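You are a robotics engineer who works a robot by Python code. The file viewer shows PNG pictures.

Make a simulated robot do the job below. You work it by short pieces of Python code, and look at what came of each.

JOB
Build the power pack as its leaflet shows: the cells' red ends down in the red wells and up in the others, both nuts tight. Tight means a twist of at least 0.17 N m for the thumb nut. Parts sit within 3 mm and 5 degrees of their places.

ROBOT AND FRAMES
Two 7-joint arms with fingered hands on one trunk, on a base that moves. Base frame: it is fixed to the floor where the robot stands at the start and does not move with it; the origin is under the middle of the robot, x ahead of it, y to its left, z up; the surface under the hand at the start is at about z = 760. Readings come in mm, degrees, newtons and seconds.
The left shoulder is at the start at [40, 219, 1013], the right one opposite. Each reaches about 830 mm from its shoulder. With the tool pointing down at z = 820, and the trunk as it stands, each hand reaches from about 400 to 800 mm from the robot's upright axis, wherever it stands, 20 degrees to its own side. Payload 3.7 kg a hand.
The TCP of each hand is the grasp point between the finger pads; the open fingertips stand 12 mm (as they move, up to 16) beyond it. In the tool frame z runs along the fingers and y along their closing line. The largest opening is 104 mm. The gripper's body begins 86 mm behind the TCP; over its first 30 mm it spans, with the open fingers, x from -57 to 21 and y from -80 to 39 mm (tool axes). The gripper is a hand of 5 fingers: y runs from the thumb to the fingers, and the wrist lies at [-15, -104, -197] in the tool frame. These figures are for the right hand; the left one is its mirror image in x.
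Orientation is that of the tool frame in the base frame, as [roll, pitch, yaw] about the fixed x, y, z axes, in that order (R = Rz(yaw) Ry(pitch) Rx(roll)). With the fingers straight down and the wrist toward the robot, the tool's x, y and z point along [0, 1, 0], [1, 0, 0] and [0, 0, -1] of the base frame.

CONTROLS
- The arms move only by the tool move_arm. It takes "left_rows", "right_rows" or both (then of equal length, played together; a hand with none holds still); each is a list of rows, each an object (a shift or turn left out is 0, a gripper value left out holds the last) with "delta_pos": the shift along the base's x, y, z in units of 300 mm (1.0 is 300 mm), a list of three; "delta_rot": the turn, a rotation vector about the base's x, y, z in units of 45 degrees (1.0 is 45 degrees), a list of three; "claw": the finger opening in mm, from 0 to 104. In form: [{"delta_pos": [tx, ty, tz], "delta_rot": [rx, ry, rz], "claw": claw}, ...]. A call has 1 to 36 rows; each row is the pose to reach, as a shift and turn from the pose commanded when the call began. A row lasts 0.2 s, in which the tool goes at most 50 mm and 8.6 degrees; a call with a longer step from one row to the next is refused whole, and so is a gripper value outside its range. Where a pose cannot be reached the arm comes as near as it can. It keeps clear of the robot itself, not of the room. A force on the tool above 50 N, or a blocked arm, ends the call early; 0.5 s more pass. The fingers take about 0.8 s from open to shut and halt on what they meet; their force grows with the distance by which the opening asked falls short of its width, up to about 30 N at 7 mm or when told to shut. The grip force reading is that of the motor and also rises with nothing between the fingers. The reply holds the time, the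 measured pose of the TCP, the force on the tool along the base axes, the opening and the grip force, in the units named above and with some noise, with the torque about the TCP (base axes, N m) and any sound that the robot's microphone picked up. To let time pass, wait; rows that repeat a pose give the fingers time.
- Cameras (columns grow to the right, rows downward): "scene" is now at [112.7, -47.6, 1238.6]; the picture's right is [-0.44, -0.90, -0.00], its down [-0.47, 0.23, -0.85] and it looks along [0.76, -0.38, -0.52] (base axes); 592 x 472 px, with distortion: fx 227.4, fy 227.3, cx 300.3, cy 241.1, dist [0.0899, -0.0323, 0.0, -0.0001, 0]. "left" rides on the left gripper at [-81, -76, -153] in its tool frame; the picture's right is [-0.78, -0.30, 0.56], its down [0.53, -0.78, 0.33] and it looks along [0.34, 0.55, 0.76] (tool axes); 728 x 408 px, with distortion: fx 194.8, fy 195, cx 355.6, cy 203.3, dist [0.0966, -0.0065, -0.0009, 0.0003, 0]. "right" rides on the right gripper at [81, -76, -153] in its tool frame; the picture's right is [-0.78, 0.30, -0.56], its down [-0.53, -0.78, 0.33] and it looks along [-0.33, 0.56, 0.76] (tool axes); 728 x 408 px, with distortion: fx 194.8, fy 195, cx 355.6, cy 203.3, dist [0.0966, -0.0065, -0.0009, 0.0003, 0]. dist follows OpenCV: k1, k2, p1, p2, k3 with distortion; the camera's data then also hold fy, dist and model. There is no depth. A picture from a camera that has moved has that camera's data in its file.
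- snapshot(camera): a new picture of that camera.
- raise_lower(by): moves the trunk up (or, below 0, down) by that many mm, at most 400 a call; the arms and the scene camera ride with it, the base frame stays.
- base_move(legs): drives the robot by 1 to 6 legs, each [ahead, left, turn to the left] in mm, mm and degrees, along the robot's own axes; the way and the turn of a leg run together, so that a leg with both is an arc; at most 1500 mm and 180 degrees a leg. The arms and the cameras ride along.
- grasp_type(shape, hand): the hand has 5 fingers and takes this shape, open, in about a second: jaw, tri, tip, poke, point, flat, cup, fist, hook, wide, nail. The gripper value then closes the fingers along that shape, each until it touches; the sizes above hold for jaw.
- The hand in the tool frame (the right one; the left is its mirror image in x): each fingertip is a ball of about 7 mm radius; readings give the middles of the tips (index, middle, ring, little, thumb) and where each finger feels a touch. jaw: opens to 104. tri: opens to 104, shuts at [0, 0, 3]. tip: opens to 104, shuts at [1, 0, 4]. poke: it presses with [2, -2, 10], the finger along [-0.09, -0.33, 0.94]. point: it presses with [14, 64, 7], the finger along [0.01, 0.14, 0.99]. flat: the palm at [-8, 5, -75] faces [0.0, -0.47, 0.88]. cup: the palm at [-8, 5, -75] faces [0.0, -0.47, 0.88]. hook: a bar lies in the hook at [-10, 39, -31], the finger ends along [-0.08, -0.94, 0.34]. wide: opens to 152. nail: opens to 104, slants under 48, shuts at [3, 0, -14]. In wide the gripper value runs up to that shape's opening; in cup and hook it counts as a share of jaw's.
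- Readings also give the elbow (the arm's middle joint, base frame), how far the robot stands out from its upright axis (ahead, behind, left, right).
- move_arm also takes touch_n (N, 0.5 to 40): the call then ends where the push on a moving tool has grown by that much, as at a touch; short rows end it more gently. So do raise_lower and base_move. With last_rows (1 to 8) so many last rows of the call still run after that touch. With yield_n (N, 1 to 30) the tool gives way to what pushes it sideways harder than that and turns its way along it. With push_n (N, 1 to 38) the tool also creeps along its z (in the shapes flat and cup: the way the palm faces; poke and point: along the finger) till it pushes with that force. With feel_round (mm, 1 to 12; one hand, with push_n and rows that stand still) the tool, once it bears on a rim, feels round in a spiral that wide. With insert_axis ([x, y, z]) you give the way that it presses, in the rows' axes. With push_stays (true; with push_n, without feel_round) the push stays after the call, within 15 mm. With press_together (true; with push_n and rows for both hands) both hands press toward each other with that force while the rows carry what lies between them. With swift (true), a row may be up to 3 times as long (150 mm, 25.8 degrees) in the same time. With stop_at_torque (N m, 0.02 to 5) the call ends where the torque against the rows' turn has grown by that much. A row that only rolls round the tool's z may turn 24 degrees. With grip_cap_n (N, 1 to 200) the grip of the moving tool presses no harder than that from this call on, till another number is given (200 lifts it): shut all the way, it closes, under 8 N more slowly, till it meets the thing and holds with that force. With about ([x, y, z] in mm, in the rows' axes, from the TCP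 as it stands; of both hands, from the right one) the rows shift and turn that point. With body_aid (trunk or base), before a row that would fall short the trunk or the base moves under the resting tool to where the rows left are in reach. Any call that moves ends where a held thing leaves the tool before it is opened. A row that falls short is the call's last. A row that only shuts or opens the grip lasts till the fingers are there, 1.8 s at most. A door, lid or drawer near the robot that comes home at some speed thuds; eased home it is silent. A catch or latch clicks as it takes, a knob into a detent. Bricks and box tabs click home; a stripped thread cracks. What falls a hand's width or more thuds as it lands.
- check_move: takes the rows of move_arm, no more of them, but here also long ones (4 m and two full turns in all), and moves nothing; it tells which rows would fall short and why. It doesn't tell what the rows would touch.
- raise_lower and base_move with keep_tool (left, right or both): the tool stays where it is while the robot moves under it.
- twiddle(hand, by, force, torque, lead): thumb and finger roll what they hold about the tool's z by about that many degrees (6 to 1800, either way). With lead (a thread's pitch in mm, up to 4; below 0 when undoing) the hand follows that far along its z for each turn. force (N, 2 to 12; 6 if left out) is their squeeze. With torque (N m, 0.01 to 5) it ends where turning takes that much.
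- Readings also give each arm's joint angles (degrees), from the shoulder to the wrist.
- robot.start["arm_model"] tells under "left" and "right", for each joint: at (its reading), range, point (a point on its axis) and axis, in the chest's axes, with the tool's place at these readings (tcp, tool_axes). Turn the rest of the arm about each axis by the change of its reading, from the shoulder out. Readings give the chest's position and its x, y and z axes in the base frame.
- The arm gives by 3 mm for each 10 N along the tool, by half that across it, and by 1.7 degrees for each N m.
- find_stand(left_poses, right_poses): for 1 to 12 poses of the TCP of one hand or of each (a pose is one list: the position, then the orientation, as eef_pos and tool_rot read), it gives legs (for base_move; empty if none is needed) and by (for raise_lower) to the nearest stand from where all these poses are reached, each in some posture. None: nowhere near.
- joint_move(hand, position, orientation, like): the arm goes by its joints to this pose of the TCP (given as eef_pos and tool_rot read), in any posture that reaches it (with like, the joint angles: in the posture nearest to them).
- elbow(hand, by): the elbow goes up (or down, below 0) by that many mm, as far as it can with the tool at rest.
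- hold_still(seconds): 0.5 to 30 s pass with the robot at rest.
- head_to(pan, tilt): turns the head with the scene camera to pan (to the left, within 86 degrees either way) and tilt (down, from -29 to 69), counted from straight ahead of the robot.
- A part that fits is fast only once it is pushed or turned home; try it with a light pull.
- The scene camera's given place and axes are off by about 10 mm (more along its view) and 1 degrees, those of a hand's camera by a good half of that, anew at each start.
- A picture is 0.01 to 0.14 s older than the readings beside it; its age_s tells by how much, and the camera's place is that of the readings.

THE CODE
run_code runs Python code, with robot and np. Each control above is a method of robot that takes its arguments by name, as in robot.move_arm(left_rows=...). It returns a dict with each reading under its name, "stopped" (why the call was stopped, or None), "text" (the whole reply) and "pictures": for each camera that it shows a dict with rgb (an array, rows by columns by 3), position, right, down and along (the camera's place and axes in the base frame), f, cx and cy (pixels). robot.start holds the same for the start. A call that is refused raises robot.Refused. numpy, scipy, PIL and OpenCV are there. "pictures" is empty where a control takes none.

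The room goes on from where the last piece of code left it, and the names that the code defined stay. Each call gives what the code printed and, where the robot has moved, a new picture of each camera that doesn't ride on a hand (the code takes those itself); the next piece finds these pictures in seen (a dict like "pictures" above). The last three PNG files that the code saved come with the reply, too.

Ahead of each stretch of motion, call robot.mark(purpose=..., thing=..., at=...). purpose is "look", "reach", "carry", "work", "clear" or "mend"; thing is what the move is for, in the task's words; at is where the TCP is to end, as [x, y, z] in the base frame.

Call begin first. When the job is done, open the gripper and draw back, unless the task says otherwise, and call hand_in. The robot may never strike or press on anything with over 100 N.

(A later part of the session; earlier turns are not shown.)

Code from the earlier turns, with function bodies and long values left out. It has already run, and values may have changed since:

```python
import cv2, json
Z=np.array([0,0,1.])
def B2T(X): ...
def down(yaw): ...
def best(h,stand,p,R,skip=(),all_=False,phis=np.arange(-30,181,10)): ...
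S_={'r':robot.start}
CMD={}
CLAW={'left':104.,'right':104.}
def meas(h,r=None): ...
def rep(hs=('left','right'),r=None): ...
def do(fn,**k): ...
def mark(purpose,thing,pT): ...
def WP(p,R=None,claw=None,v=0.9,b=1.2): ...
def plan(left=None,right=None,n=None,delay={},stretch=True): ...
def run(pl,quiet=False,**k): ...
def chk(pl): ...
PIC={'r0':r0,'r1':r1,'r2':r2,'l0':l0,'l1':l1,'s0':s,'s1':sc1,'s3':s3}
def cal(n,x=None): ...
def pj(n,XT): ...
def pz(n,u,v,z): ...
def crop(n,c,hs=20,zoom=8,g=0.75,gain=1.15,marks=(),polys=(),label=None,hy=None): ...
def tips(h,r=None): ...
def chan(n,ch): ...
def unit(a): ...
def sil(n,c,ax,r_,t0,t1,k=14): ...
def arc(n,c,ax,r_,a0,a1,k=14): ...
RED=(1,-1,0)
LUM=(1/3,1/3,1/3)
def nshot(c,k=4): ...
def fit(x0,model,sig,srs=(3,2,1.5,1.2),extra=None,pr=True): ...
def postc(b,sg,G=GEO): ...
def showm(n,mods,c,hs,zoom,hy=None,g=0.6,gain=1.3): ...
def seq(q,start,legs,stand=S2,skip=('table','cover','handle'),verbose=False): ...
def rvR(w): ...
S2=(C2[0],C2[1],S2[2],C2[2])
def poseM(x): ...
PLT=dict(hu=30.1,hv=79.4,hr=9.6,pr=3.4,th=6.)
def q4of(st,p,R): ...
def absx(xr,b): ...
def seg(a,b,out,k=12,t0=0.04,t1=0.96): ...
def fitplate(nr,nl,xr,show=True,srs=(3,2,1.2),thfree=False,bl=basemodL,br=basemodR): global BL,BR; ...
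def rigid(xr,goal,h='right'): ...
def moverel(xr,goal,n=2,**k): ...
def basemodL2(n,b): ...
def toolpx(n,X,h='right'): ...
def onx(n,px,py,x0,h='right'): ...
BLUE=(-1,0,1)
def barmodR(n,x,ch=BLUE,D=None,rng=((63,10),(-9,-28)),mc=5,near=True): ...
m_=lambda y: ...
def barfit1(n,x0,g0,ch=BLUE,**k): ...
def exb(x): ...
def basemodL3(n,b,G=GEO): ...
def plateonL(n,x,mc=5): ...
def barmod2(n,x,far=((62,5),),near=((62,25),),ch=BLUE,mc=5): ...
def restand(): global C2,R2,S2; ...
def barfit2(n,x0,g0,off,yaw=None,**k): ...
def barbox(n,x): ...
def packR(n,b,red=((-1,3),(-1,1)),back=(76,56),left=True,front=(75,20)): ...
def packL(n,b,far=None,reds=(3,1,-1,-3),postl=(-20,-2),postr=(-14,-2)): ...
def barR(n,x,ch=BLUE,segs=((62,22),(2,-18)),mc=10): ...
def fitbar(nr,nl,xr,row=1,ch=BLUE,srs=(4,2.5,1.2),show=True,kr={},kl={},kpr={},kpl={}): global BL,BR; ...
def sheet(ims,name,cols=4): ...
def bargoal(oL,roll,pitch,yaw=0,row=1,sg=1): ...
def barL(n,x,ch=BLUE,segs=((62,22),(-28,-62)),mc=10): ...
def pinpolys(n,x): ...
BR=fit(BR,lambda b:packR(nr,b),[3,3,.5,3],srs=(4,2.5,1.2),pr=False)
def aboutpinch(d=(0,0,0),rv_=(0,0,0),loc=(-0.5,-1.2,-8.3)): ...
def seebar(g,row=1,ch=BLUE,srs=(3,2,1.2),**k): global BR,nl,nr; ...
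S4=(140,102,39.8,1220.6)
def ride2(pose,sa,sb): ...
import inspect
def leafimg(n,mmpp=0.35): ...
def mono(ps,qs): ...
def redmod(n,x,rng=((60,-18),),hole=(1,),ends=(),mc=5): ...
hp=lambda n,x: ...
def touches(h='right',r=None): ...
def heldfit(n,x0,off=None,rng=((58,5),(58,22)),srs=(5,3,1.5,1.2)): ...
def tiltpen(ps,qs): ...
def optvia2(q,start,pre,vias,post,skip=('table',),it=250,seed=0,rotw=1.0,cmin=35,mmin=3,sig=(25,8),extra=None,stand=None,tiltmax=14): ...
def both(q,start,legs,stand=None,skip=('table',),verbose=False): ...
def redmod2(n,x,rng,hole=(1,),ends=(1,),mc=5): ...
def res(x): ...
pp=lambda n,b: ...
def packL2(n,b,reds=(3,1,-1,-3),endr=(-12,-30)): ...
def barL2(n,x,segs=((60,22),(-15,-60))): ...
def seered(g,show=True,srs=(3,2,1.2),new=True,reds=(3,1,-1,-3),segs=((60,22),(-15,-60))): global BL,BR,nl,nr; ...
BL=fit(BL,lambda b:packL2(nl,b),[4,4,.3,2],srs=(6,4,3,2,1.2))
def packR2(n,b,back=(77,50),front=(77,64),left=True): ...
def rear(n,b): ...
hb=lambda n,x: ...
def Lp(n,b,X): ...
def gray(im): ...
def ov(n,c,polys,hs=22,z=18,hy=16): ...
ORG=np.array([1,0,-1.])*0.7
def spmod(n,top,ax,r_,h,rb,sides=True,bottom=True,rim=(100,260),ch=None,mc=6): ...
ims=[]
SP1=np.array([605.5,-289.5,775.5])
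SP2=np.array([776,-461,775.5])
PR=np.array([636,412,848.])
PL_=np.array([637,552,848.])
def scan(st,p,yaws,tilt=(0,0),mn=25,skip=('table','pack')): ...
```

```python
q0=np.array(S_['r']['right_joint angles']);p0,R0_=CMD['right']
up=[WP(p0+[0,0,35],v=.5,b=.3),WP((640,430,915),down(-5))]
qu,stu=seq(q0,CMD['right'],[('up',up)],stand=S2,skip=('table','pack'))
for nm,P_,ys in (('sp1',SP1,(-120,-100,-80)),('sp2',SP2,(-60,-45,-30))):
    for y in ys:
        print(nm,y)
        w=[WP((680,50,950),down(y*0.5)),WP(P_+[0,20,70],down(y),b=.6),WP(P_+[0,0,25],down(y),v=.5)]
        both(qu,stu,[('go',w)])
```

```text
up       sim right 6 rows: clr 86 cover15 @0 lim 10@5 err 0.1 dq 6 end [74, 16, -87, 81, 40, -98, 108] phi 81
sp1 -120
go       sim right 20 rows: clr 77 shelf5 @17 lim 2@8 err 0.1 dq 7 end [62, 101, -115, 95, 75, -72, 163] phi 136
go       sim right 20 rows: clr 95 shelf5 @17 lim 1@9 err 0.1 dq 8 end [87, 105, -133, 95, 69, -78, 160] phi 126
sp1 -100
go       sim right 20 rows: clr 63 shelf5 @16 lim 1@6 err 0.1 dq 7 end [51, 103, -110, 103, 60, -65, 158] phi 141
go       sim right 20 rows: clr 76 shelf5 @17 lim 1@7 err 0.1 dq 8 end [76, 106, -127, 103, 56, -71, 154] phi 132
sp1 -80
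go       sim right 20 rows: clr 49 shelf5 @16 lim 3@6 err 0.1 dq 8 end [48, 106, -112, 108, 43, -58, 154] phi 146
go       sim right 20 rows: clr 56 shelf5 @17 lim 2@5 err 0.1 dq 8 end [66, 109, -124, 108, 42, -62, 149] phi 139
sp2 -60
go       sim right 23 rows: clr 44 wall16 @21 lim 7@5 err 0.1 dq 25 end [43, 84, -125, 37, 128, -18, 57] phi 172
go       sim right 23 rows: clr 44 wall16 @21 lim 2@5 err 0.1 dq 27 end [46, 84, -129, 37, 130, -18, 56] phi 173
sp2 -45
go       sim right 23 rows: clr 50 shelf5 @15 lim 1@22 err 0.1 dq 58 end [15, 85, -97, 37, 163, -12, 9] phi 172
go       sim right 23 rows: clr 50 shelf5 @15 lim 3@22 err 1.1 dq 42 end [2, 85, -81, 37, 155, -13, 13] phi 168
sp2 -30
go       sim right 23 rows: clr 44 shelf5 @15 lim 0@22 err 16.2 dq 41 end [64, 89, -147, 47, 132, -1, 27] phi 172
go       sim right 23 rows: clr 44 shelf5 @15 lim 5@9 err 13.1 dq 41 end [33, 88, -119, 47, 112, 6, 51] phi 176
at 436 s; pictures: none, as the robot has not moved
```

```python
mark('clear','red bar',(640,430,905))
up=[WP(p0+[0,0,32],v=.5,b=.3),WP((640,430,905),down(-10))]
r=run(plan(right=up));r=do('grasp_type',shape='tip',hand='right');CLAW['right']=104.;rep(('right',))
q0=np.array(S_['r']['right_joint angles']);Rs1=down(-115)
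post=[WP(SP1+[0,15,65],Rs1,24,b=.6),WP(SP1+[0,0,24],Rs1,v=.5)]
wg=optvia2(q0,CMD['right'],[],[((680,50,930),down(-70),24)],post,it=120,mmin=6,cmin=50)
both(q0,CMD['right'],[('go',wg)],verbose=3);chk(plan(right=wg))
nl=nshot('l',6);nr=nshot('r',6);sheet([crop(nl,pj(nl,[636,478,842])[0],75,9,hy=55,g=0.55),crop(nr,pj(nr,[636,478,842])[0],90,7,hy=65,g=0.55)],'a.png',1)
```

```text
t 437.8 chest [ 142.7  143.2 1218.5] hd 39.9 ["right joints allow a turn about the tool's z of: [60.0, -170.0]"]
  right [641.  430.9 903.8] err [ 1.   0.9 -1.2] [0.1 0.1 0. ] F [0.  0.4 0.2] w 11.2 g 0.0 | q [73, 14, -87, 77, 40, -100, 111] phi 81 clr 93 pack15
t 438.7 chest [ 142.8  143.1 1218.5] hd 39.9 []
  right [640.9 431.1 903.8] err [ 0.9  1.1 -1.2] [ 0.   0.2 -0. ] F [-0.3 -0.3  0.1] w 93.3 g 0.0 | q [73, 14, -87, 77, 40, -100, 111] phi 81 clr 92 pack15
cost 22.1 [19, 'clr 70 m 6 err 0.1 dq 8 phi 143', 'clr 74 m 8 err 0.0 dq 12 phi 137'] [[633, 125, 853, 5, 1, 27]]
go          0 [639.7 417.7 902.9] [  73   16  -87   80   40 -101  113] phi 81 91 pack15 err 0.0
    3 [637.1 297.2 882.4] [  66   34  -84  102   41 -108  128] phi 80 115 cover15 err 0.1
    6 [634.1 164.2 860. ] [  57   54  -82  118   43 -107  141] phi 85 94 leaf2 err 0.1
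    9 [626.8  32.2 850.2] [  49   74  -81  125   48 -102  155] phi 97 101 leaf2 err 0.0
    12 [617.9 -95.6 846.2] [ 43  91 -82 123  57 -91 164] phi 114 121 bin14 err 0.0
    15 [ 609.1 -223.3  842.1] [ 40 103 -88 111  68 -77 165] phi 131 75 shelf5 err 0.0
    18 [ 605.5 -289.5  799.5] [ 37 100 -96  97  74 -66 163] phi 143 88 shelf5 err 0.0
 sim right 19 rows: clr 70 shelf5 @16 lim 6@4 err 0.1 dq 8 end [37, 100, -96, 97, 74, -66, 163] phi 143
go          0 [639.7 417.7 902.9] [  73   16  -87   80   40 -101  113] phi 81 91 pack15 err 0.0
    3 [637.1 297.2 882.4] [  69   34  -88  102   44 -106  130] phi 84 115 cover15 err 0.0
    6 [634.1 164.2 860. ] [  64   55  -90  118   46 -104  144] phi 89 105 leaf1 err 0.1
    9 [626.8  32.2 850.2] [  57   74  -89  125   50 -100  156] phi 99 108 leaf1 err 0.0
    12 [617.9 -95.6 846.2] [ 52  91 -91 123  56 -91 164] phi 114 121 bin14 err 0.0
    15 [ 609.1 -223.3  842.1] [  62  104 -106  111   65  -82  163] phi 125 80 shelf5 err 0.0
    18 [ 605.5 -289.5  799.5] [  60  101 -114   97   71  -70  161] phi 137 89 shelf5 err 0.0
 sim right 19 rows: clr 74 shelf5 @16 lim 1@13 err 0.1 dq 12 end [60, 101, -114, 97, 71, -70, 161] phi 137
19 rows; every row is in reach
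at 439 s; pictures: scene, a.png
```

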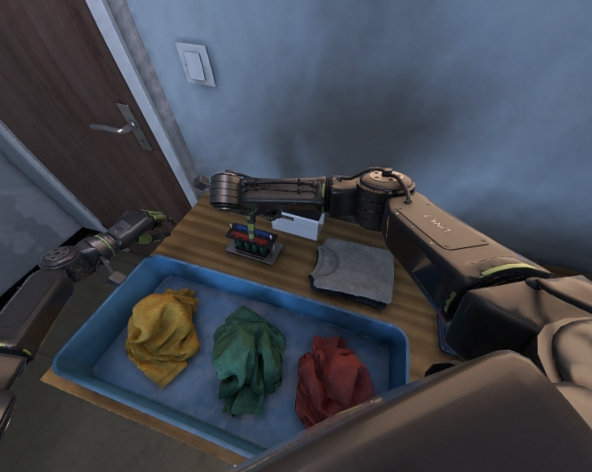

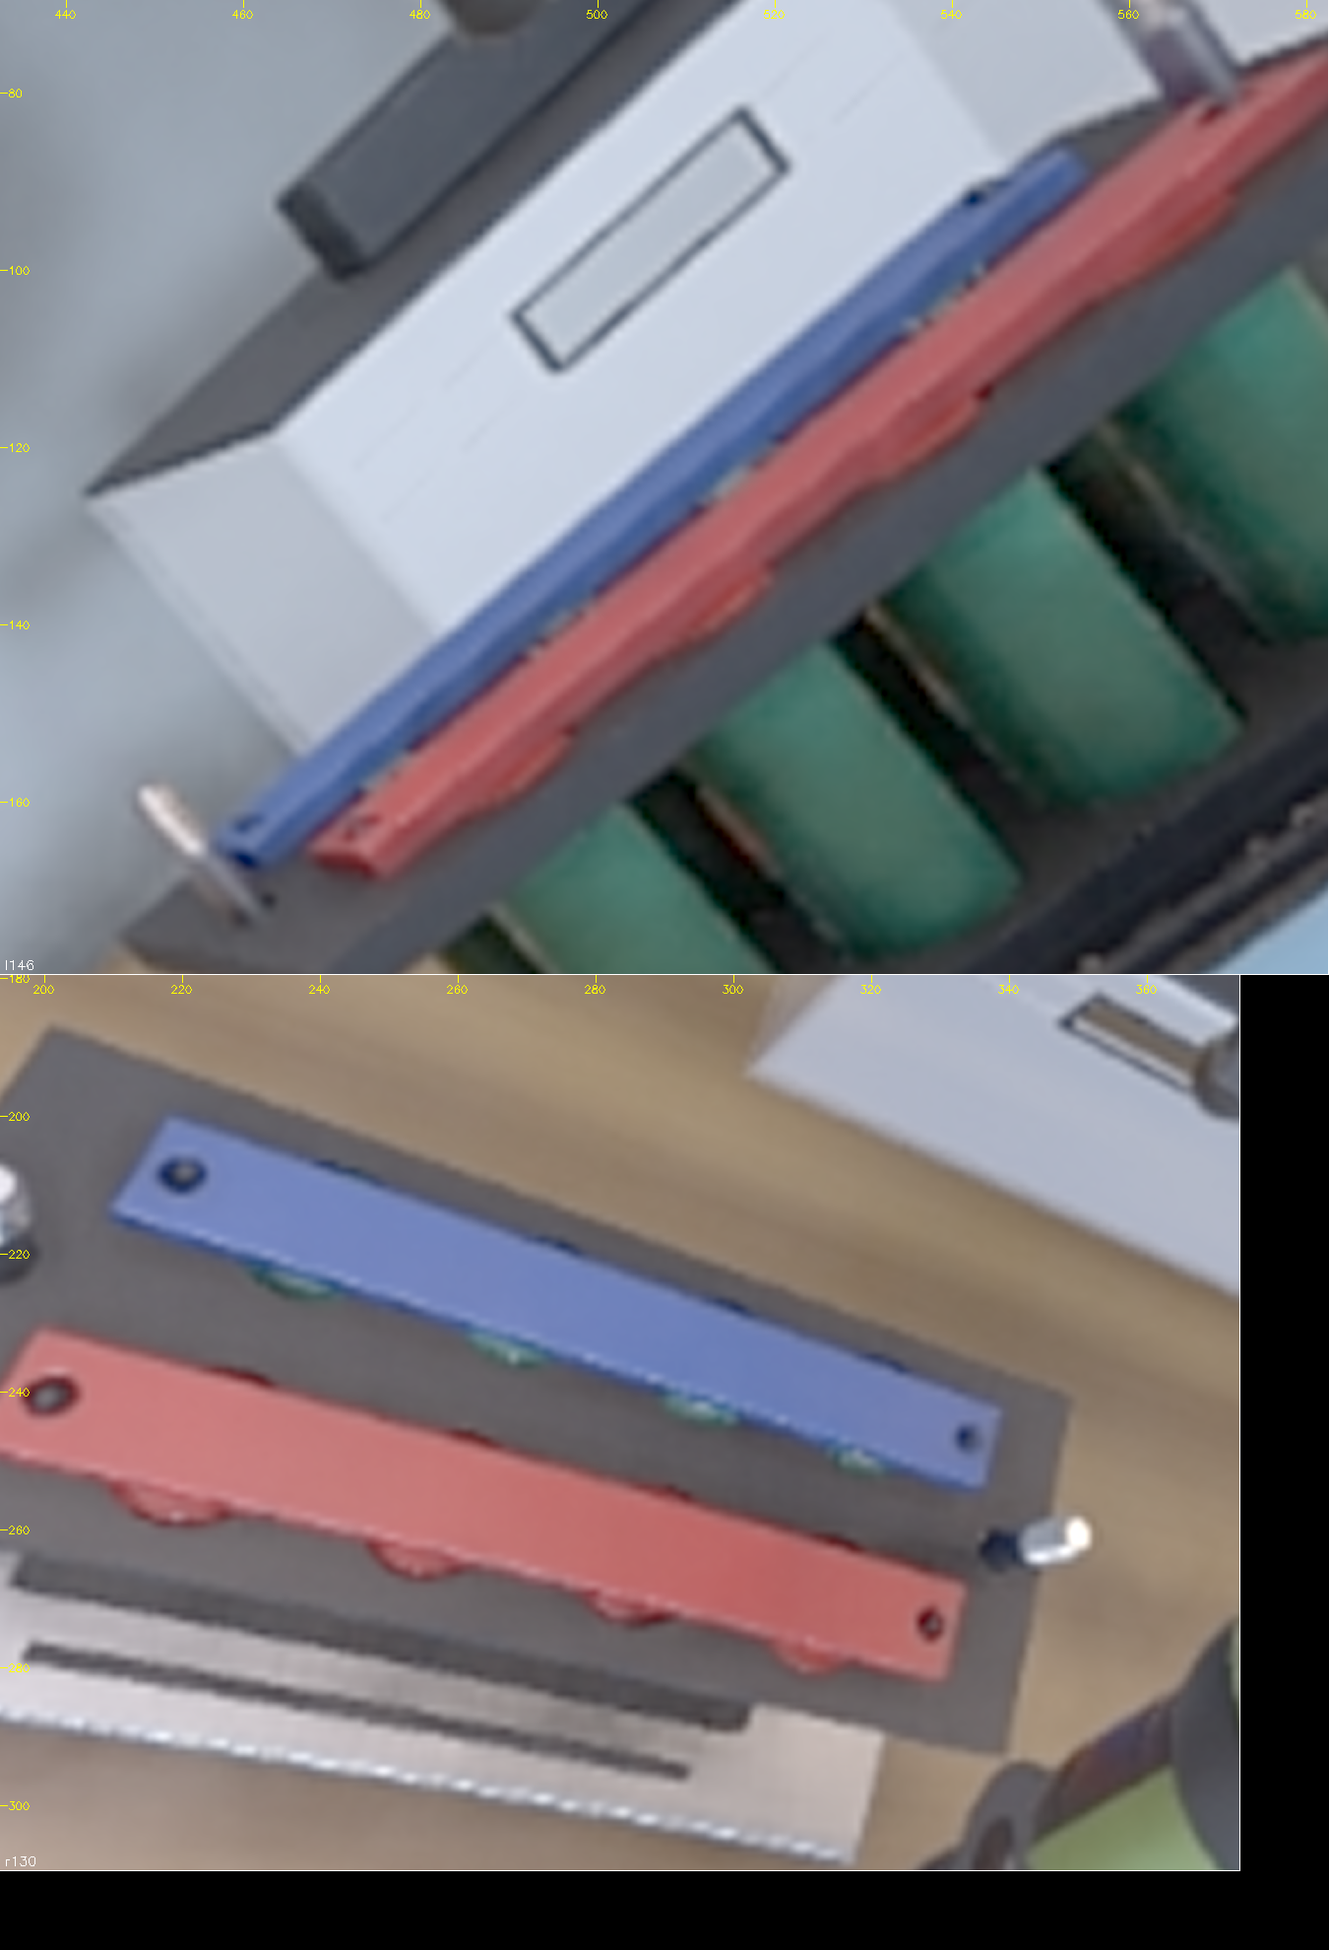

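```python
mark('reach','orange spacer',SP1)
r=run(plan(right=wg));n=nshot('r',6);print(np.array(S_['r']['right_fingertips'])[[0,4]])
def findsp(n,P_,zt=775.5,show=True):
    a=chan(n,RED);c=pj(n,[P_[0],P_[1],zt])[0]
    m=lambda x:spmod(n,[x[0],x[1],zt],Z,x[2],x[3],x[4])
    x=fit([P_[0],P_[1],6.9,12,3.35],m,[6,6,.5,1,.5],srs=(6,4,2.5,1.5,1.2))
    if show: sheet([showm(n,m(x),c,40,11,hy=35,g=.5)],'a.png',1)
    return x
x=findsp(n,SP1)
```

```text
t 443.7 chest [ 141.6  139.3 1217.6] hd 39.9 ["right joints allow a turn about the tool's z of: [40.0, -120.0]"]
  right [ 604.1 -290.3  798.5] err [-1.4 -0.8 -1. ] [-0.1  0.   0.2] F [ 0.4 -0.5  0.2] w 24.4 g 0.0 | q [38, 100, -96, 98, 74, -66, 163] phi 142 clr 86 shelf5
[[  0.4  18.9   3.4]
 [  0.5 -20.9   3.4]]
fit [606.24, -290.97, 6.8, 11.74, 3.34] sd [0.16, 0.11, 0.11, 0.57, 0.14] n 52/52 med 0.06
at 444 s; pictures: scene, a.png
```

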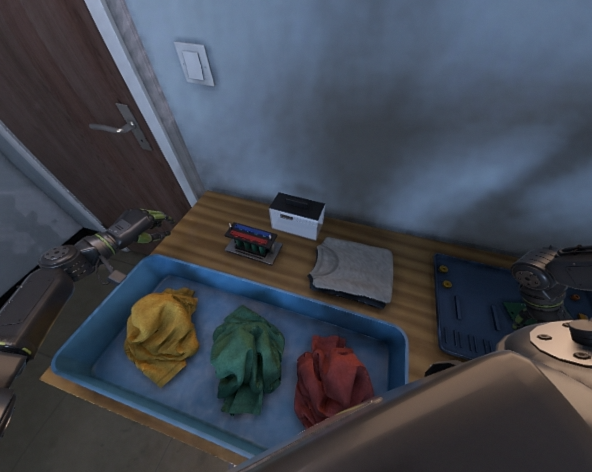

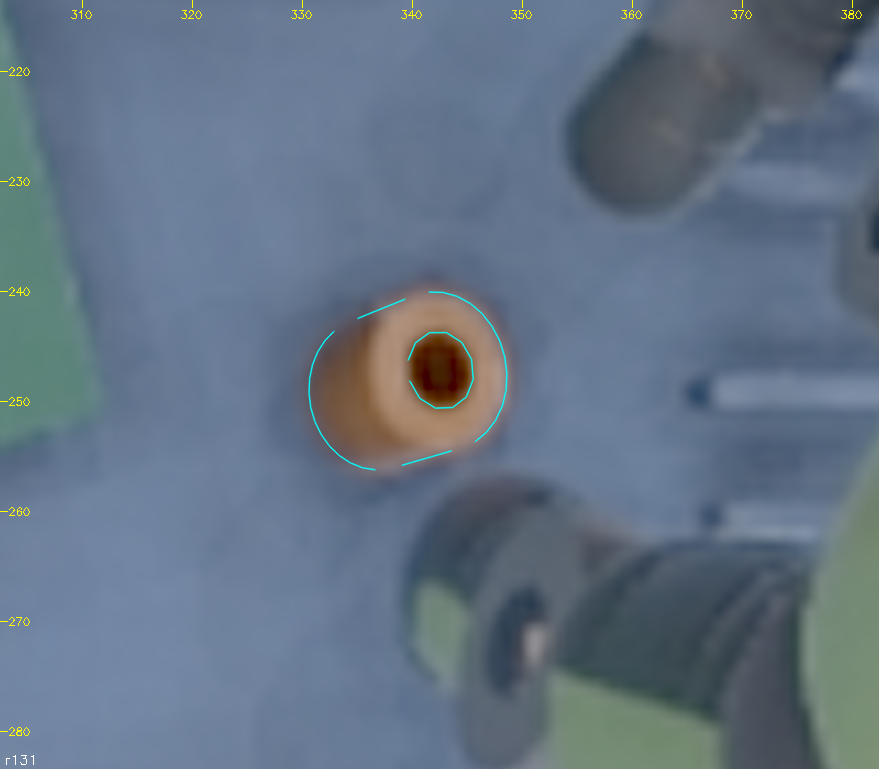

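```python
top=np.array([606.6,-290.8,776.0])
e=(CMD['right'][0]-meas('right')[0])*0.75;g=top-Rs1@[0.3,0.5,0]+[0,0,-0.5]
r=run(plan(right=[WP(g+e+[0,0,12],Rs1,v=.35,b=.1),WP(g+e,Rs1,v=.15)]),touch_n=3)
n=nshot('r',6);x=findsp(n,top,776);p,R=meas('right');print(R.T@(np.array([x[0],x[1],776])-p))
sheet([crop(n,(355,245),40,11,hy=35,g=.5,marks=pj(n,tips('right')[[0,4]]))],'b.png',1)
```

```text
STOPPED: stopped in row 3 (right hand): the force on the tool changed by as much as was asked; the commanded pose now lies on the row's line, as far along as the tool got
t 445.5 chest [ 141.5  139.5 1217.6] hd 39.9 ['right_touch: [-, -, -, -, [4.2, -22.6, 12.3]]', "right joints allow a turn about the tool's z of: [40.0, -120.0]", "stopped in row 3 (right hand): the force on the tool changed by as much as was asked; the commanded pose now lies on the row's line, as far along as the tool got"]
  right [ 607.8 -286.9  775.6] err [0. 0. 0.] [0. 0. 0.] F [ 0.2 -0.5  0.2] w 24.5 g 0.0 | q [37, 96, -98, 94, 74, -64, 164] phi 144 clr 67 table15
fit [607.02, -291.02, 6.83, 11.76, 3.35] sd [0.17, 0.13, 0.14, 0.63, 0.14] n 52/52 med 0.06
[ 1.   4.1 -0.4]
at 445 s; pictures: scene, a.png, b.png
```

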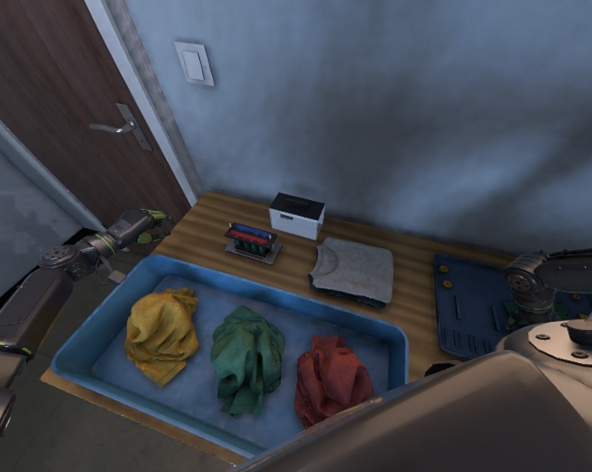

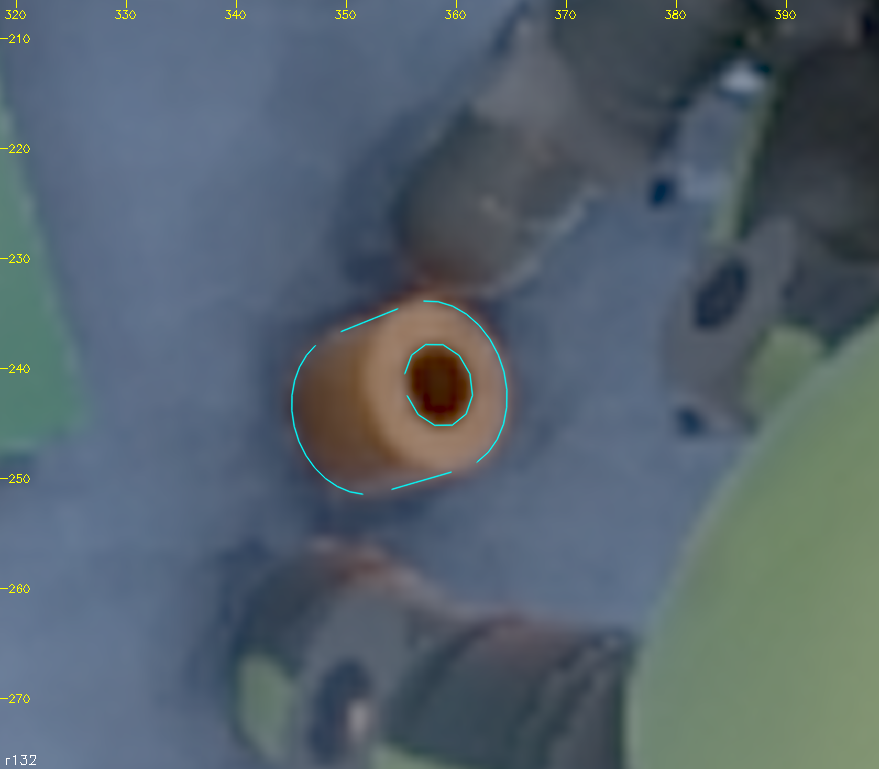

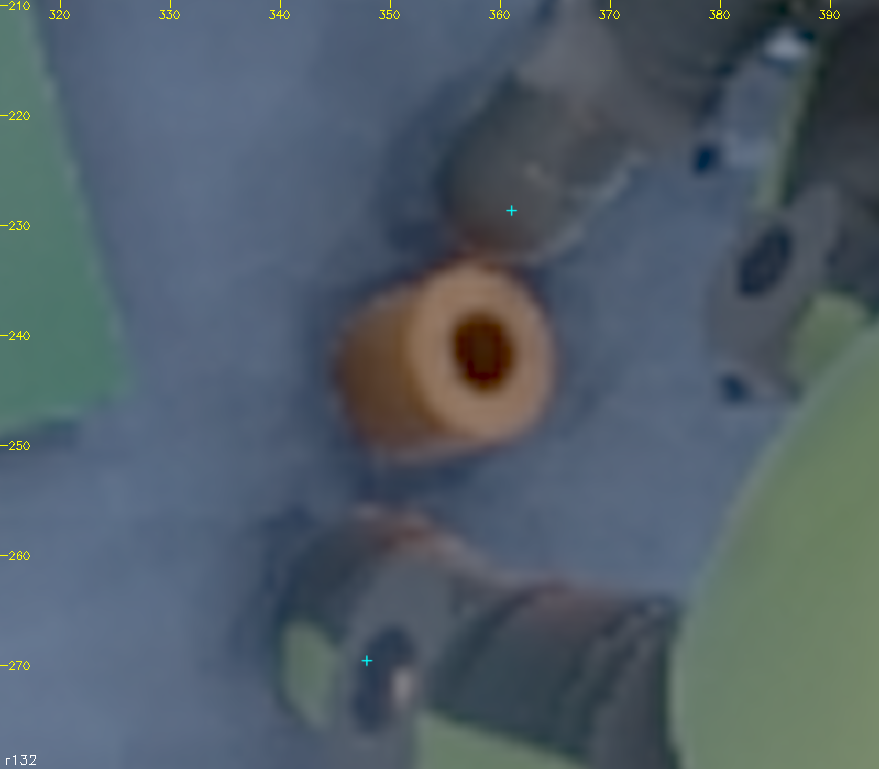

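```python
p0,R0_=CMD['right'];p1=p0+R0_@[0.5,2.6,-0.8]
r=run({'right':[(p1,R0_,None),(p1,R0_,0.)]},grip_cap_n=6);print(touches(),np.array(S_['r']['right_fingertips'])[[0,4]])
n=nshot('r',6)
def heldsp(n,x0=(0.3,1,-0.5,0,0),show=True,**k):
    p,R=meas('right',PIC[n]['read'])
    def m(x): ax=-R@unit([x[3],x[4],1]);return spmod(n,p+R@x[:3],ax,6.82,11.8,3.35,**k)
    x=fit(x0,m,[3,3,1.0,.08,.08],srs=(3,2,1.2))
    if show: sheet([showm(n,m(x),(355,245),30,14,hy=28,g=.5)],'a.png',1)
    return x
xt=heldsp(n,rim=(100,170))
```

```text
t 447.2 chest [ 141.7  139.4 1217.6] hd 39.9 ['right_touch: [[1.2, 5.2, 4.7], -, -, -, [-0.1, -7.9, 3.1]]', "right joints allow a turn about the tool's z of: [50.0, -120.0]"]
  right [ 605.7 -289.3  776.5] err [-1.5  0.2  0.1] [-0.1  0.   0. ] F [-0.1  0.9 -0.4] w 9.2 g 6.1 | q [37, 97, -98, 94, 74, -64, 164] phi 144 clr 68 table15
[array([1.2, 5.2, 4.7]), array([-0.1, -7.9,  3.1])] [[  0.9  10.3   3.9]
 [ -0.5 -13.5   2.5]]
fit [2.06, -0.63, -0.09, -0.02, -0.02] sd [0.55, 0.48, 0.93, 0.04, 0.05] n 41/52 med 0.07
at 447 s; pictures: scene, a.png
```

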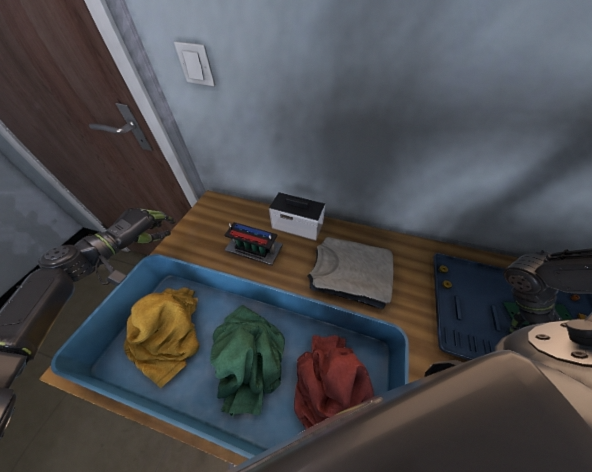

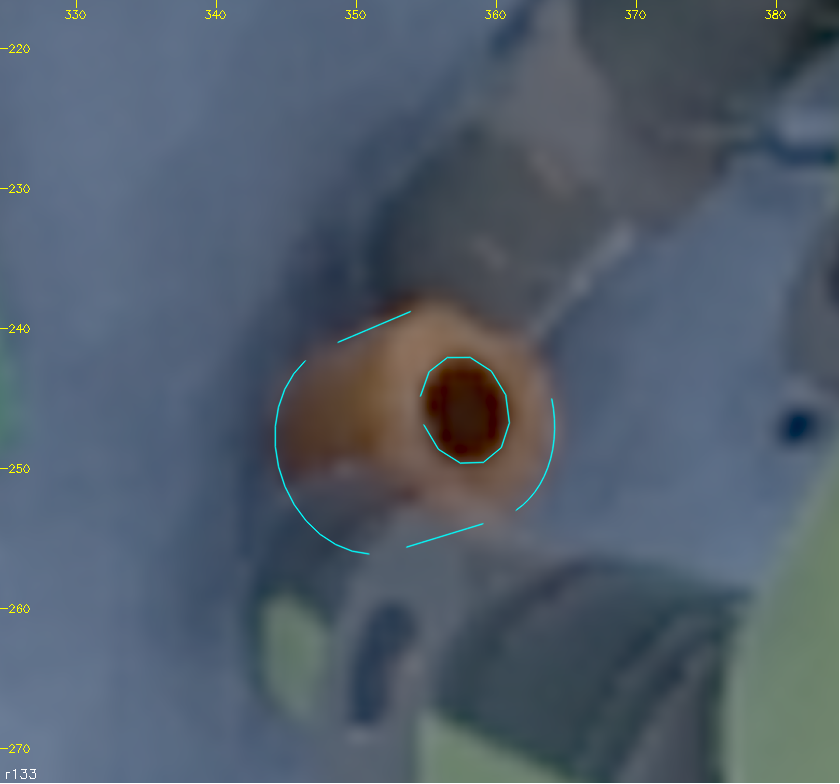

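```python
q0=np.array(S_['r']['right_joint angles']);p0,R0_=CMD['right'];RL=down(52)
PLp=postc([637.2,481.5,-0.3,0],1);pt=PLp+[0,0,12+9]-RL@xt[:3];print(pt)
pre=[WP(p0+[0,0,30],v=.45,b=.3)];post=[WP(pt+[0,-8,24],RL,v=.7,b=.4),WP(pt,RL,v=.35)]
wg=optvia2(q0,CMD['right'],pre,[((630,100,880),down(-35)),((636,400,915),down(25))],post,it=120,mmin=6,cmin=50,extra=lambda ps,qs:sum(max(0,900-a[0][2]) for a in ps if 340<a[0][1]<500))
both(q0,CMD['right'],[('go',wg)],verbose=4);pl=plan(right=wg);chk(pl)
```

```text
[639.6 550.7 881.6]
cost 27.2 [26, 'clr 70 m 7 err 0.1 dq 9 phi 81', 'clr 70 m 8 err 0.1 dq 12 phi 91'] [[627, 86, 853, -1, 0, 0], [636, 396, 911, 0, 0, -9]]
go          0 [ 607.2 -289.5  788.7] [ 37  98 -97  95  74 -65 163] phi 144 96 shelf5 err 0.1
    4 [ 613.6 -167.3  821.7] [ 40  96 -89 117  55 -82 165] phi 126 107 shelf5 err 0.0
    8 [621.2 -23.2 839.7] [ 45  80 -84 127  42 -99 154] phi 105 94 bin14 err 0.0
    12 [628.2 131.2 861.8] [  54   60  -83  125   34 -107  132] phi 88 90 leaf2 err 0.0
    16 [633.2 306.2 894.4] [ 66  39 -85 110  34 -99 107] phi 81 115 leaf1 err 0.0
    20 [637.3 452.8 909. ] [ 72  23 -86  87  38 -77  79] phi 81 97 pack15 err 0.0
    24 [639.6 546.4 893.1] [ 74  10 -86  60  48 -56  48] phi 81 81 pack15 err 0.1
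 sim right 26 rows: clr 70 pack15 @25 lim 7@3 err 0.1 dq 9 end [73, 9, -86, 58, 48, -54, 48] phi 81
go          0 [ 607.2 -289.5  788.7] [ 37  98 -97  95  74 -65 163] phi 144 96 shelf5 err 0.1
    4 [ 613.6 -167.3  821.7] [  57   96 -104  117   55  -83  164] phi 124 108 shelf5 err 0.0
    8 [621.2 -23.2 839.7] [  61   80 -101  127   44  -97  156] phi 108 94 bin14 err 0.0
    12 [628.2 131.2 861.8] [  67   60  -99  125   39 -102  138] phi 95 105 bin14 err 0.0
    16 [633.2 306.2 894.4] [ 76  39 -97 110  40 -94 114] phi 91 123 pack15 err 0.0
    20 [637.3 452.8 909. ] [ 80  23 -97  87  44 -72  85] phi 92 97 pack15 err 0.0
    24 [639.6 546.4 893.1] [ 79  10 -96  60  55 -51  53] phi 92 81 pack15 err 0.1
 sim right 26 rows: clr 70 pack15 @25 lim 1@3 err 0.1 dq 12 end [78, 9, -96, 58, 55, -50, 52] phi 91
26 rows; every row is in reach
at 447 s; pictures: scene
```

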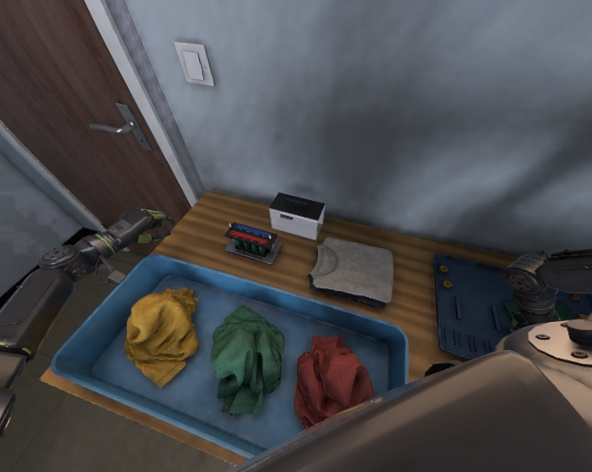

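```python
mark('carry','orange spacer',pt-[0,0,33])
r=run(pl);print(touches())
nr=nshot('r',6);nl=nshot('l',6)
sheet([crop(nr,pj(nr,PLp)[0],60,8,hy=55,g=0.55),crop(nl,pj(nl,PLp)[0],40,12,hy=37,g=0.55)],'a.png',2)
```

```text
t 453.5 chest [ 142.8  143.1 1218. ] hd 39.9 ['right_touch: [[1.3, 5.1, 3.6], -, -, -, [-0.3, -8.2, 2.6]]', "right joints allow a turn about the tool's z of: [60.0, -50.0]"]
  right [639.4 549.2 882.6] err [-0.2 -1.5  1. ] [-0.1 -0.1  0. ] F [0.5 0.3 0.2] w 9.3 g 5.8 | q [73, 10, -86, 59, 48, -55, 48] phi 81 clr 71 pack15
[array([1.3, 5.1, 3.6]), array([-0.3, -8.2,  2.6])]
at 454 s; pictures: scene, a.png
```

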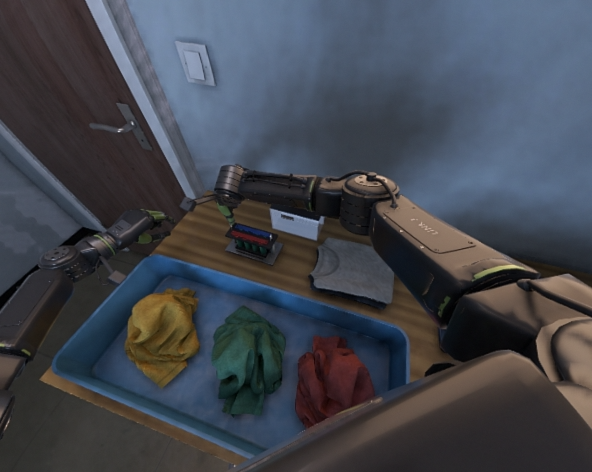

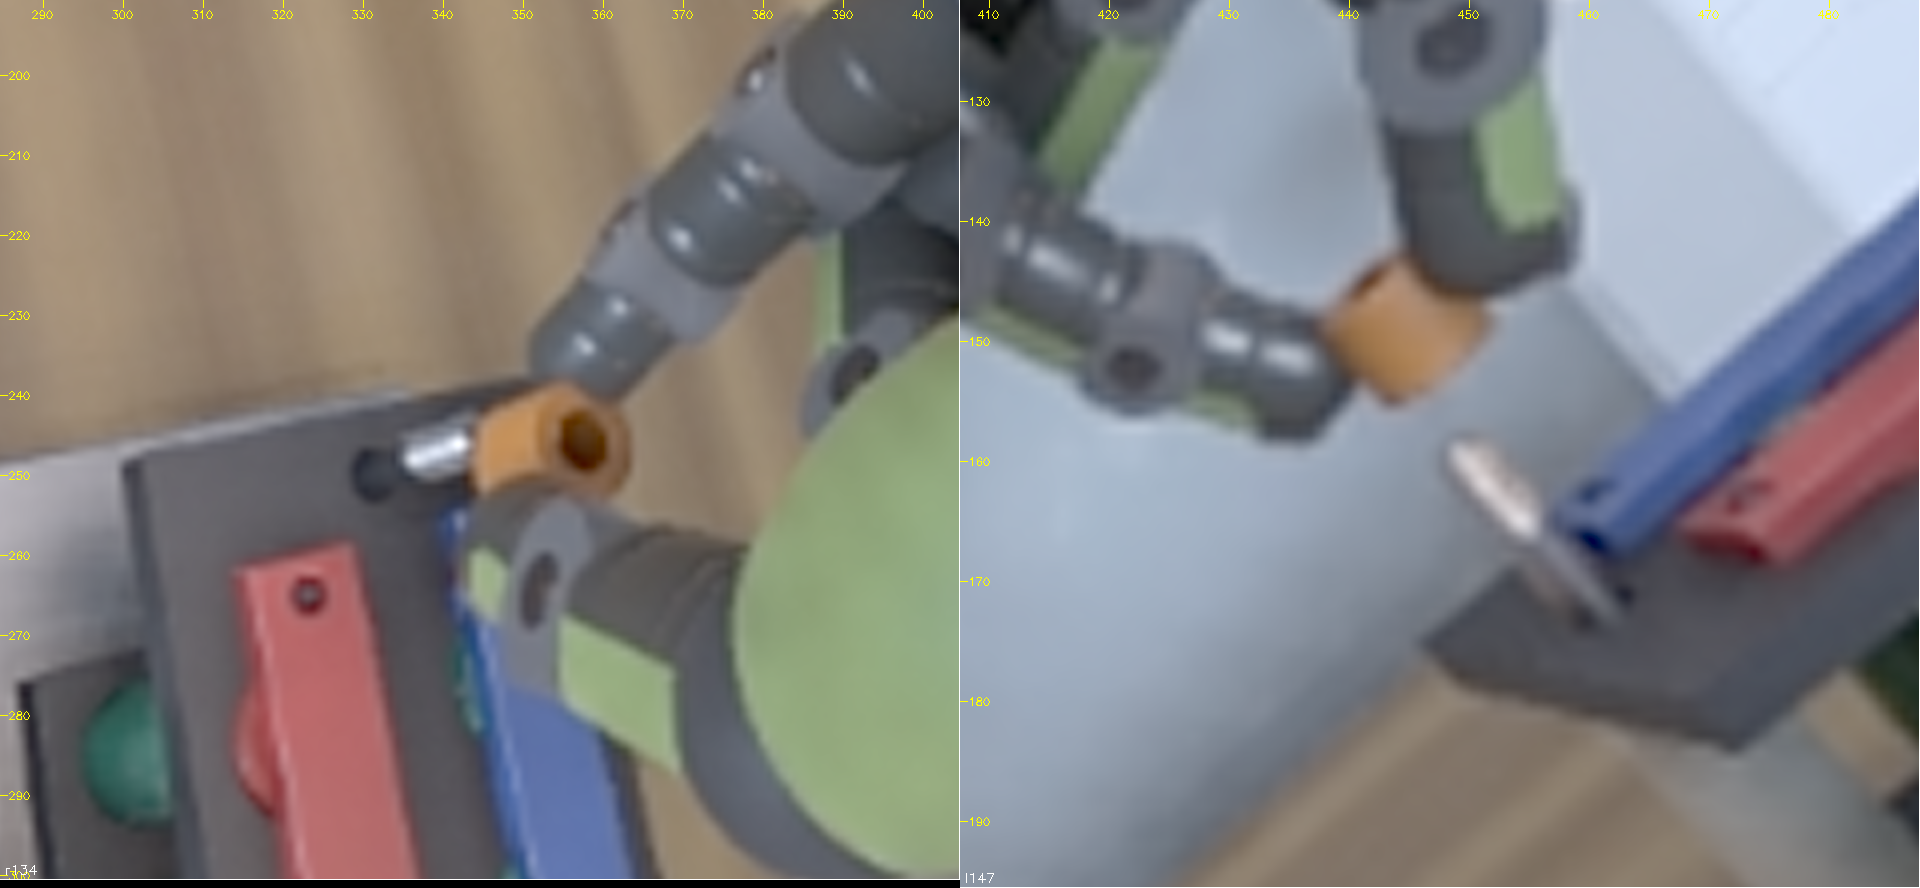

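```python
def PB(b,X): c,R=poseM([b[0],b[1],835.5+b[3],b[2],0,0]);return c+np.array(X,float)@R.T
def plateE(n,b,left=(30,-30),right=None,back=(),front=()):
    c,R=poseM([b[0],b[1],835.5+b[3],b[2],0,0]);T=lambda X:c+X@R.T;hu,hv=PLT['hu'],PLT['hv'];o=[];cam=R.T@(B2T(cal(n)['position'])-c)
    def add(s): o.append((n,T(s[0]),T(s[1]),LUM,-1,6))
    if left: z=-8.*(cam[1]>hv);add(seg([left[0],hv,z],[left[1],hv,z],[0,1,0],16))
    if right: z=-8.*(cam[1]<-hv);add(seg([right[0],-hv,z],[right[1],-hv,z],[0,-1,0],16))
    for a,b_ in back: z=-8.*(cam[0]>hu);add(seg([hu,a,z],[hu,b_,z],[1,0,0],10))
    for a,b_ in front: z=-8.*(cam[0]<-hu);add(seg([-hu,a,z],[-hu,b_,z],[-1,0,0],10))
    return o
def posttop(n,b,sg,d,rim=True,sides=(-11,-2),pol=1):
    pc=PB(b,[d[0],70*sg+d[1],25.2+d[2]]);o=[]
    if rim: o.append((n,*arc(n,pc,Z,2.75,100,260,9),LUM,pol,15))
    if sides: o+=[(n,X,Xo,LUM,pol,12) for X,Xo in sil(n,pc,Z,2.75,*sides,6)]
    return o
views=['r119','r120','r122','r123','r125','r129']
def m(y):
    o=[]
    for i,n in enumerate(views): b=[y[3+3*i],y[4+3*i],-0.3,y[5+3*i]];o+=plateE(n,b,back=((77,50),),front=((77,64),))+posttop(n,b,1,y[:3],sides=(-8,-1))
    return o
y0=np.r_[0,0,0,np.concatenate([fit([637,482.5,-.3,0],lambda b:plateE(n,b,back=((77,50),),front=((77,64),)),[3,3,.01,2],srs=(4,2.5,1.2),pr=False)[[0,1,3]] for n in views])]
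y=fit(y0,m,[1.5,1.5,2]+[3,3,2]*len(views),srs=(2.5,1.5,1.2));M=m(y)
sheet([showm(n,M,pj(n,PLp)[0],14,16,g=.6,gain=1.0) for n in views],'a.png',3)
```

```text
fit [0.87, 0.65, -1.36, 636.33, 482.98, -0.29, 636.75, 481.87, 0.54, 637.56, 482.03, -0.18, 636.61, 482.78, 0.03, 636.33, 483.57, 0.75, 637.1, 482.03, -0.23] sd [0.24, 0.13, 0.71, 0.15, 0.1, 0.49, 0.16, 0.11, 0.5, 0.18, 0.12, 0.59, 0.15, 0.11, 0.49, 0.14, 0.09, 0.53, 0.15, 0.12, 0.56] n 309/342 med 0.07
at 454 s; pictures: a.png
```

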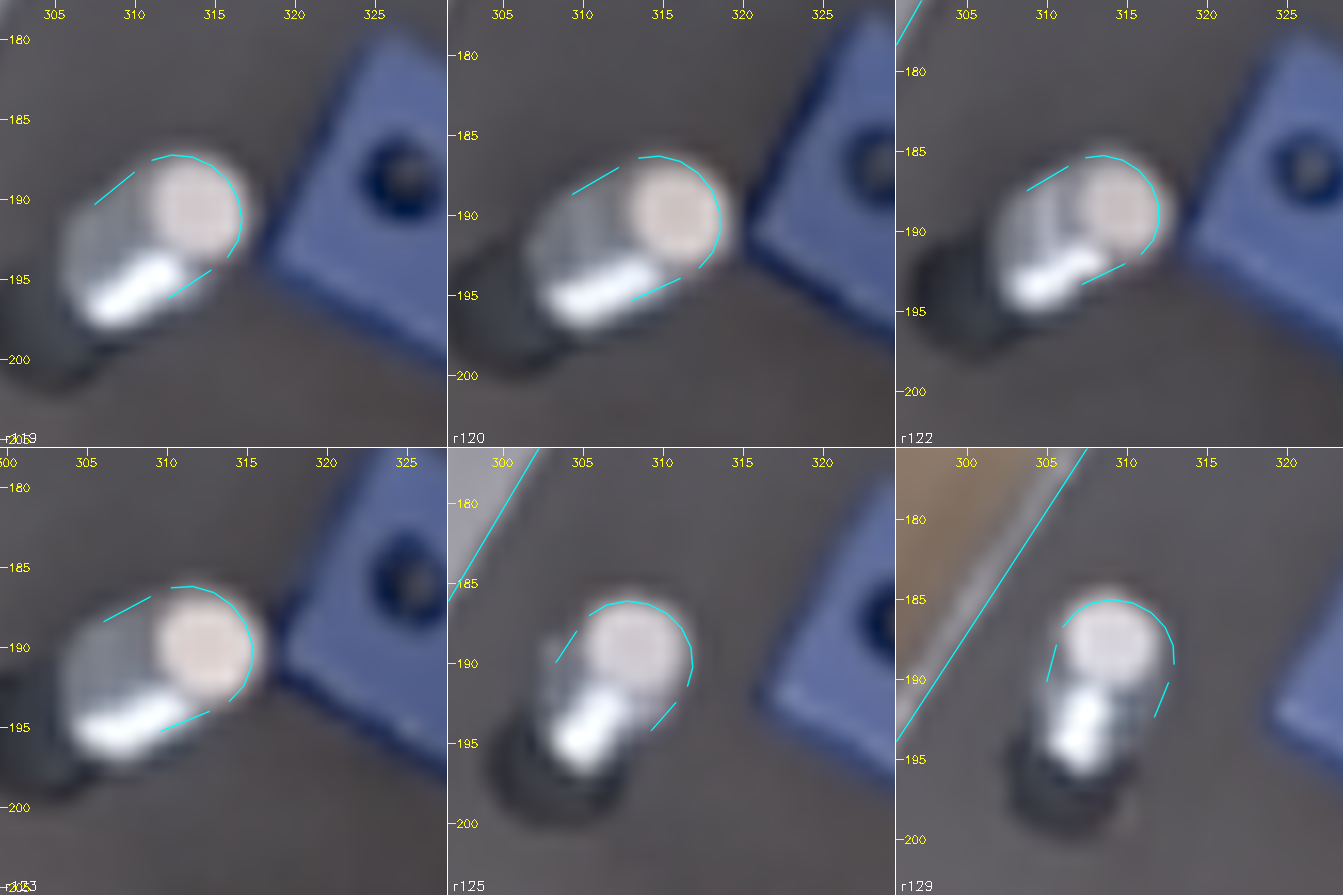

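```python
PO={1:np.array([0.87,0.65]),-1:np.array([0.,0.65])}
def PT_(b,sg): return PB(b,[PO[sg][0],70*sg+PO[sg][1],25.2])
def postR(n,b,sg,t=(-11,-6),hole=True):
    pc=PT_(b,sg);o=[(n,X,Xo,LUM,1,12) for X,Xo in sil(n,pc,Z,2.9,*t,6)]
    if hole: o.append((n,*arc(n,PB(b,[0,70*sg,0]),Z,3.4,-80,80,8),LUM,-1,5))
    return o
def postL(n,b,sg,t=(-12,-2)):
    pc=PT_(b,sg);return [(n,X,Xo,LUM,0,10) for X,Xo in sil(n,pc,Z,2.9,*t,8)]+[(n,*arc(n,pc,Z,2.3,120,240,5),LUM,0,10)]
def spR(n,f,ax,h=11.8,r_=6.82,rb=3.35,side=0,bot=(-75,10),rim=(100,170)):
    o=[(n,*sil(n,f,ax,r_,1.5,h-2,6)[side],RED,1,8),(n,*arc(n,f,ax,r_,*bot,8),RED,1,8),(n,*arc(n,f+ax*h,ax,rb,0,330,12),LUM,-1,8)]
    if rim: o.append((n,*arc(n,f+ax*h,ax,r_,*rim,6),RED,1,8))
    return o
def spL(n,f,ax,h=11.8,r_=6.82,t1=(4,4),rim=(130,200)):
    o=[(n,*sil(n,f,ax,r_,0.7,t1[k],5)[k],ORG,1,8) for k in (0,1)];X,Xo=arc(n,f,ax,r_,-70,70,12);o.append((n,X,Xo-ax,ORG,1,8))
    if rim: X,Xo=arc(n,f+ax*h,ax,r_,*rim,6);o.append((n,X,Xo+ax,ORG,1,8))
    return o
def fitsp(sg,x0,eR,eL,kr={},kl={},srs=(3,2,1.2),show=True,mR=spR,mL=spL,hs=(30,20)):
    global BR,BL
    BR=fit(BR,lambda b:eR(nr,b),[4,4,.2,1.5],srs=(5,3,1.5),pr=False);BL=fit(BL,lambda b:eL(nl,b),[2,2,.2,2],srs=(3,1.5),pr=False)
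    def m(y):
        ax=unit([y[3],y[4],1]);return mR(nr,PT_(y[5:9],sg)+y[:3],ax,**kr)+eR(nr,y[5:9])+mL(nl,PT_(y[9:13],sg)+y[:3],ax,**kl)+eL(nl,y[9:13])
    y=fit(np.r_[x0,BR,BL],m,[4,4,4,.08,.08,2,2,.2,1.5,1,1,.2,1],srs=srs,pr=False);BR=y[5:9];BL=y[9:13];print('foot-post',y[:5].round(2).tolist(),'BR',BR.round(1),'BL',BL.round(1))
    if show: M=m(y);sheet([showm(nr,M,pj(nr,PT_(BR,sg))[0],hs[0],450//hs[0],g=.6,gain=1.1),showm(nl,M,pj(nl,PT_(BL,sg))[0],hs[1],450//hs[1],g=.6,gain=1.1)],'a.png',2)
    return y[:5]
eR1=lambda n,b:plateE(n,b,left=(15,-30),front=((77,58),))+postR(n,b,1)
eL1=lambda n,b:packL2(n,b,reds=())+postL(n,b,1)
xs=fitsp(1,[0,0,9,0,0],eR1,eL1,srs=(4,3,2,1.2))
```

```text
foot-post [0.31, -4.07, 9.5, 0.03, -0.02] BR [635.5 481.4   0.1  -0.5] BL [638.6 478.4   0.2  -3.1]
at 454 s; pictures: a.png
```

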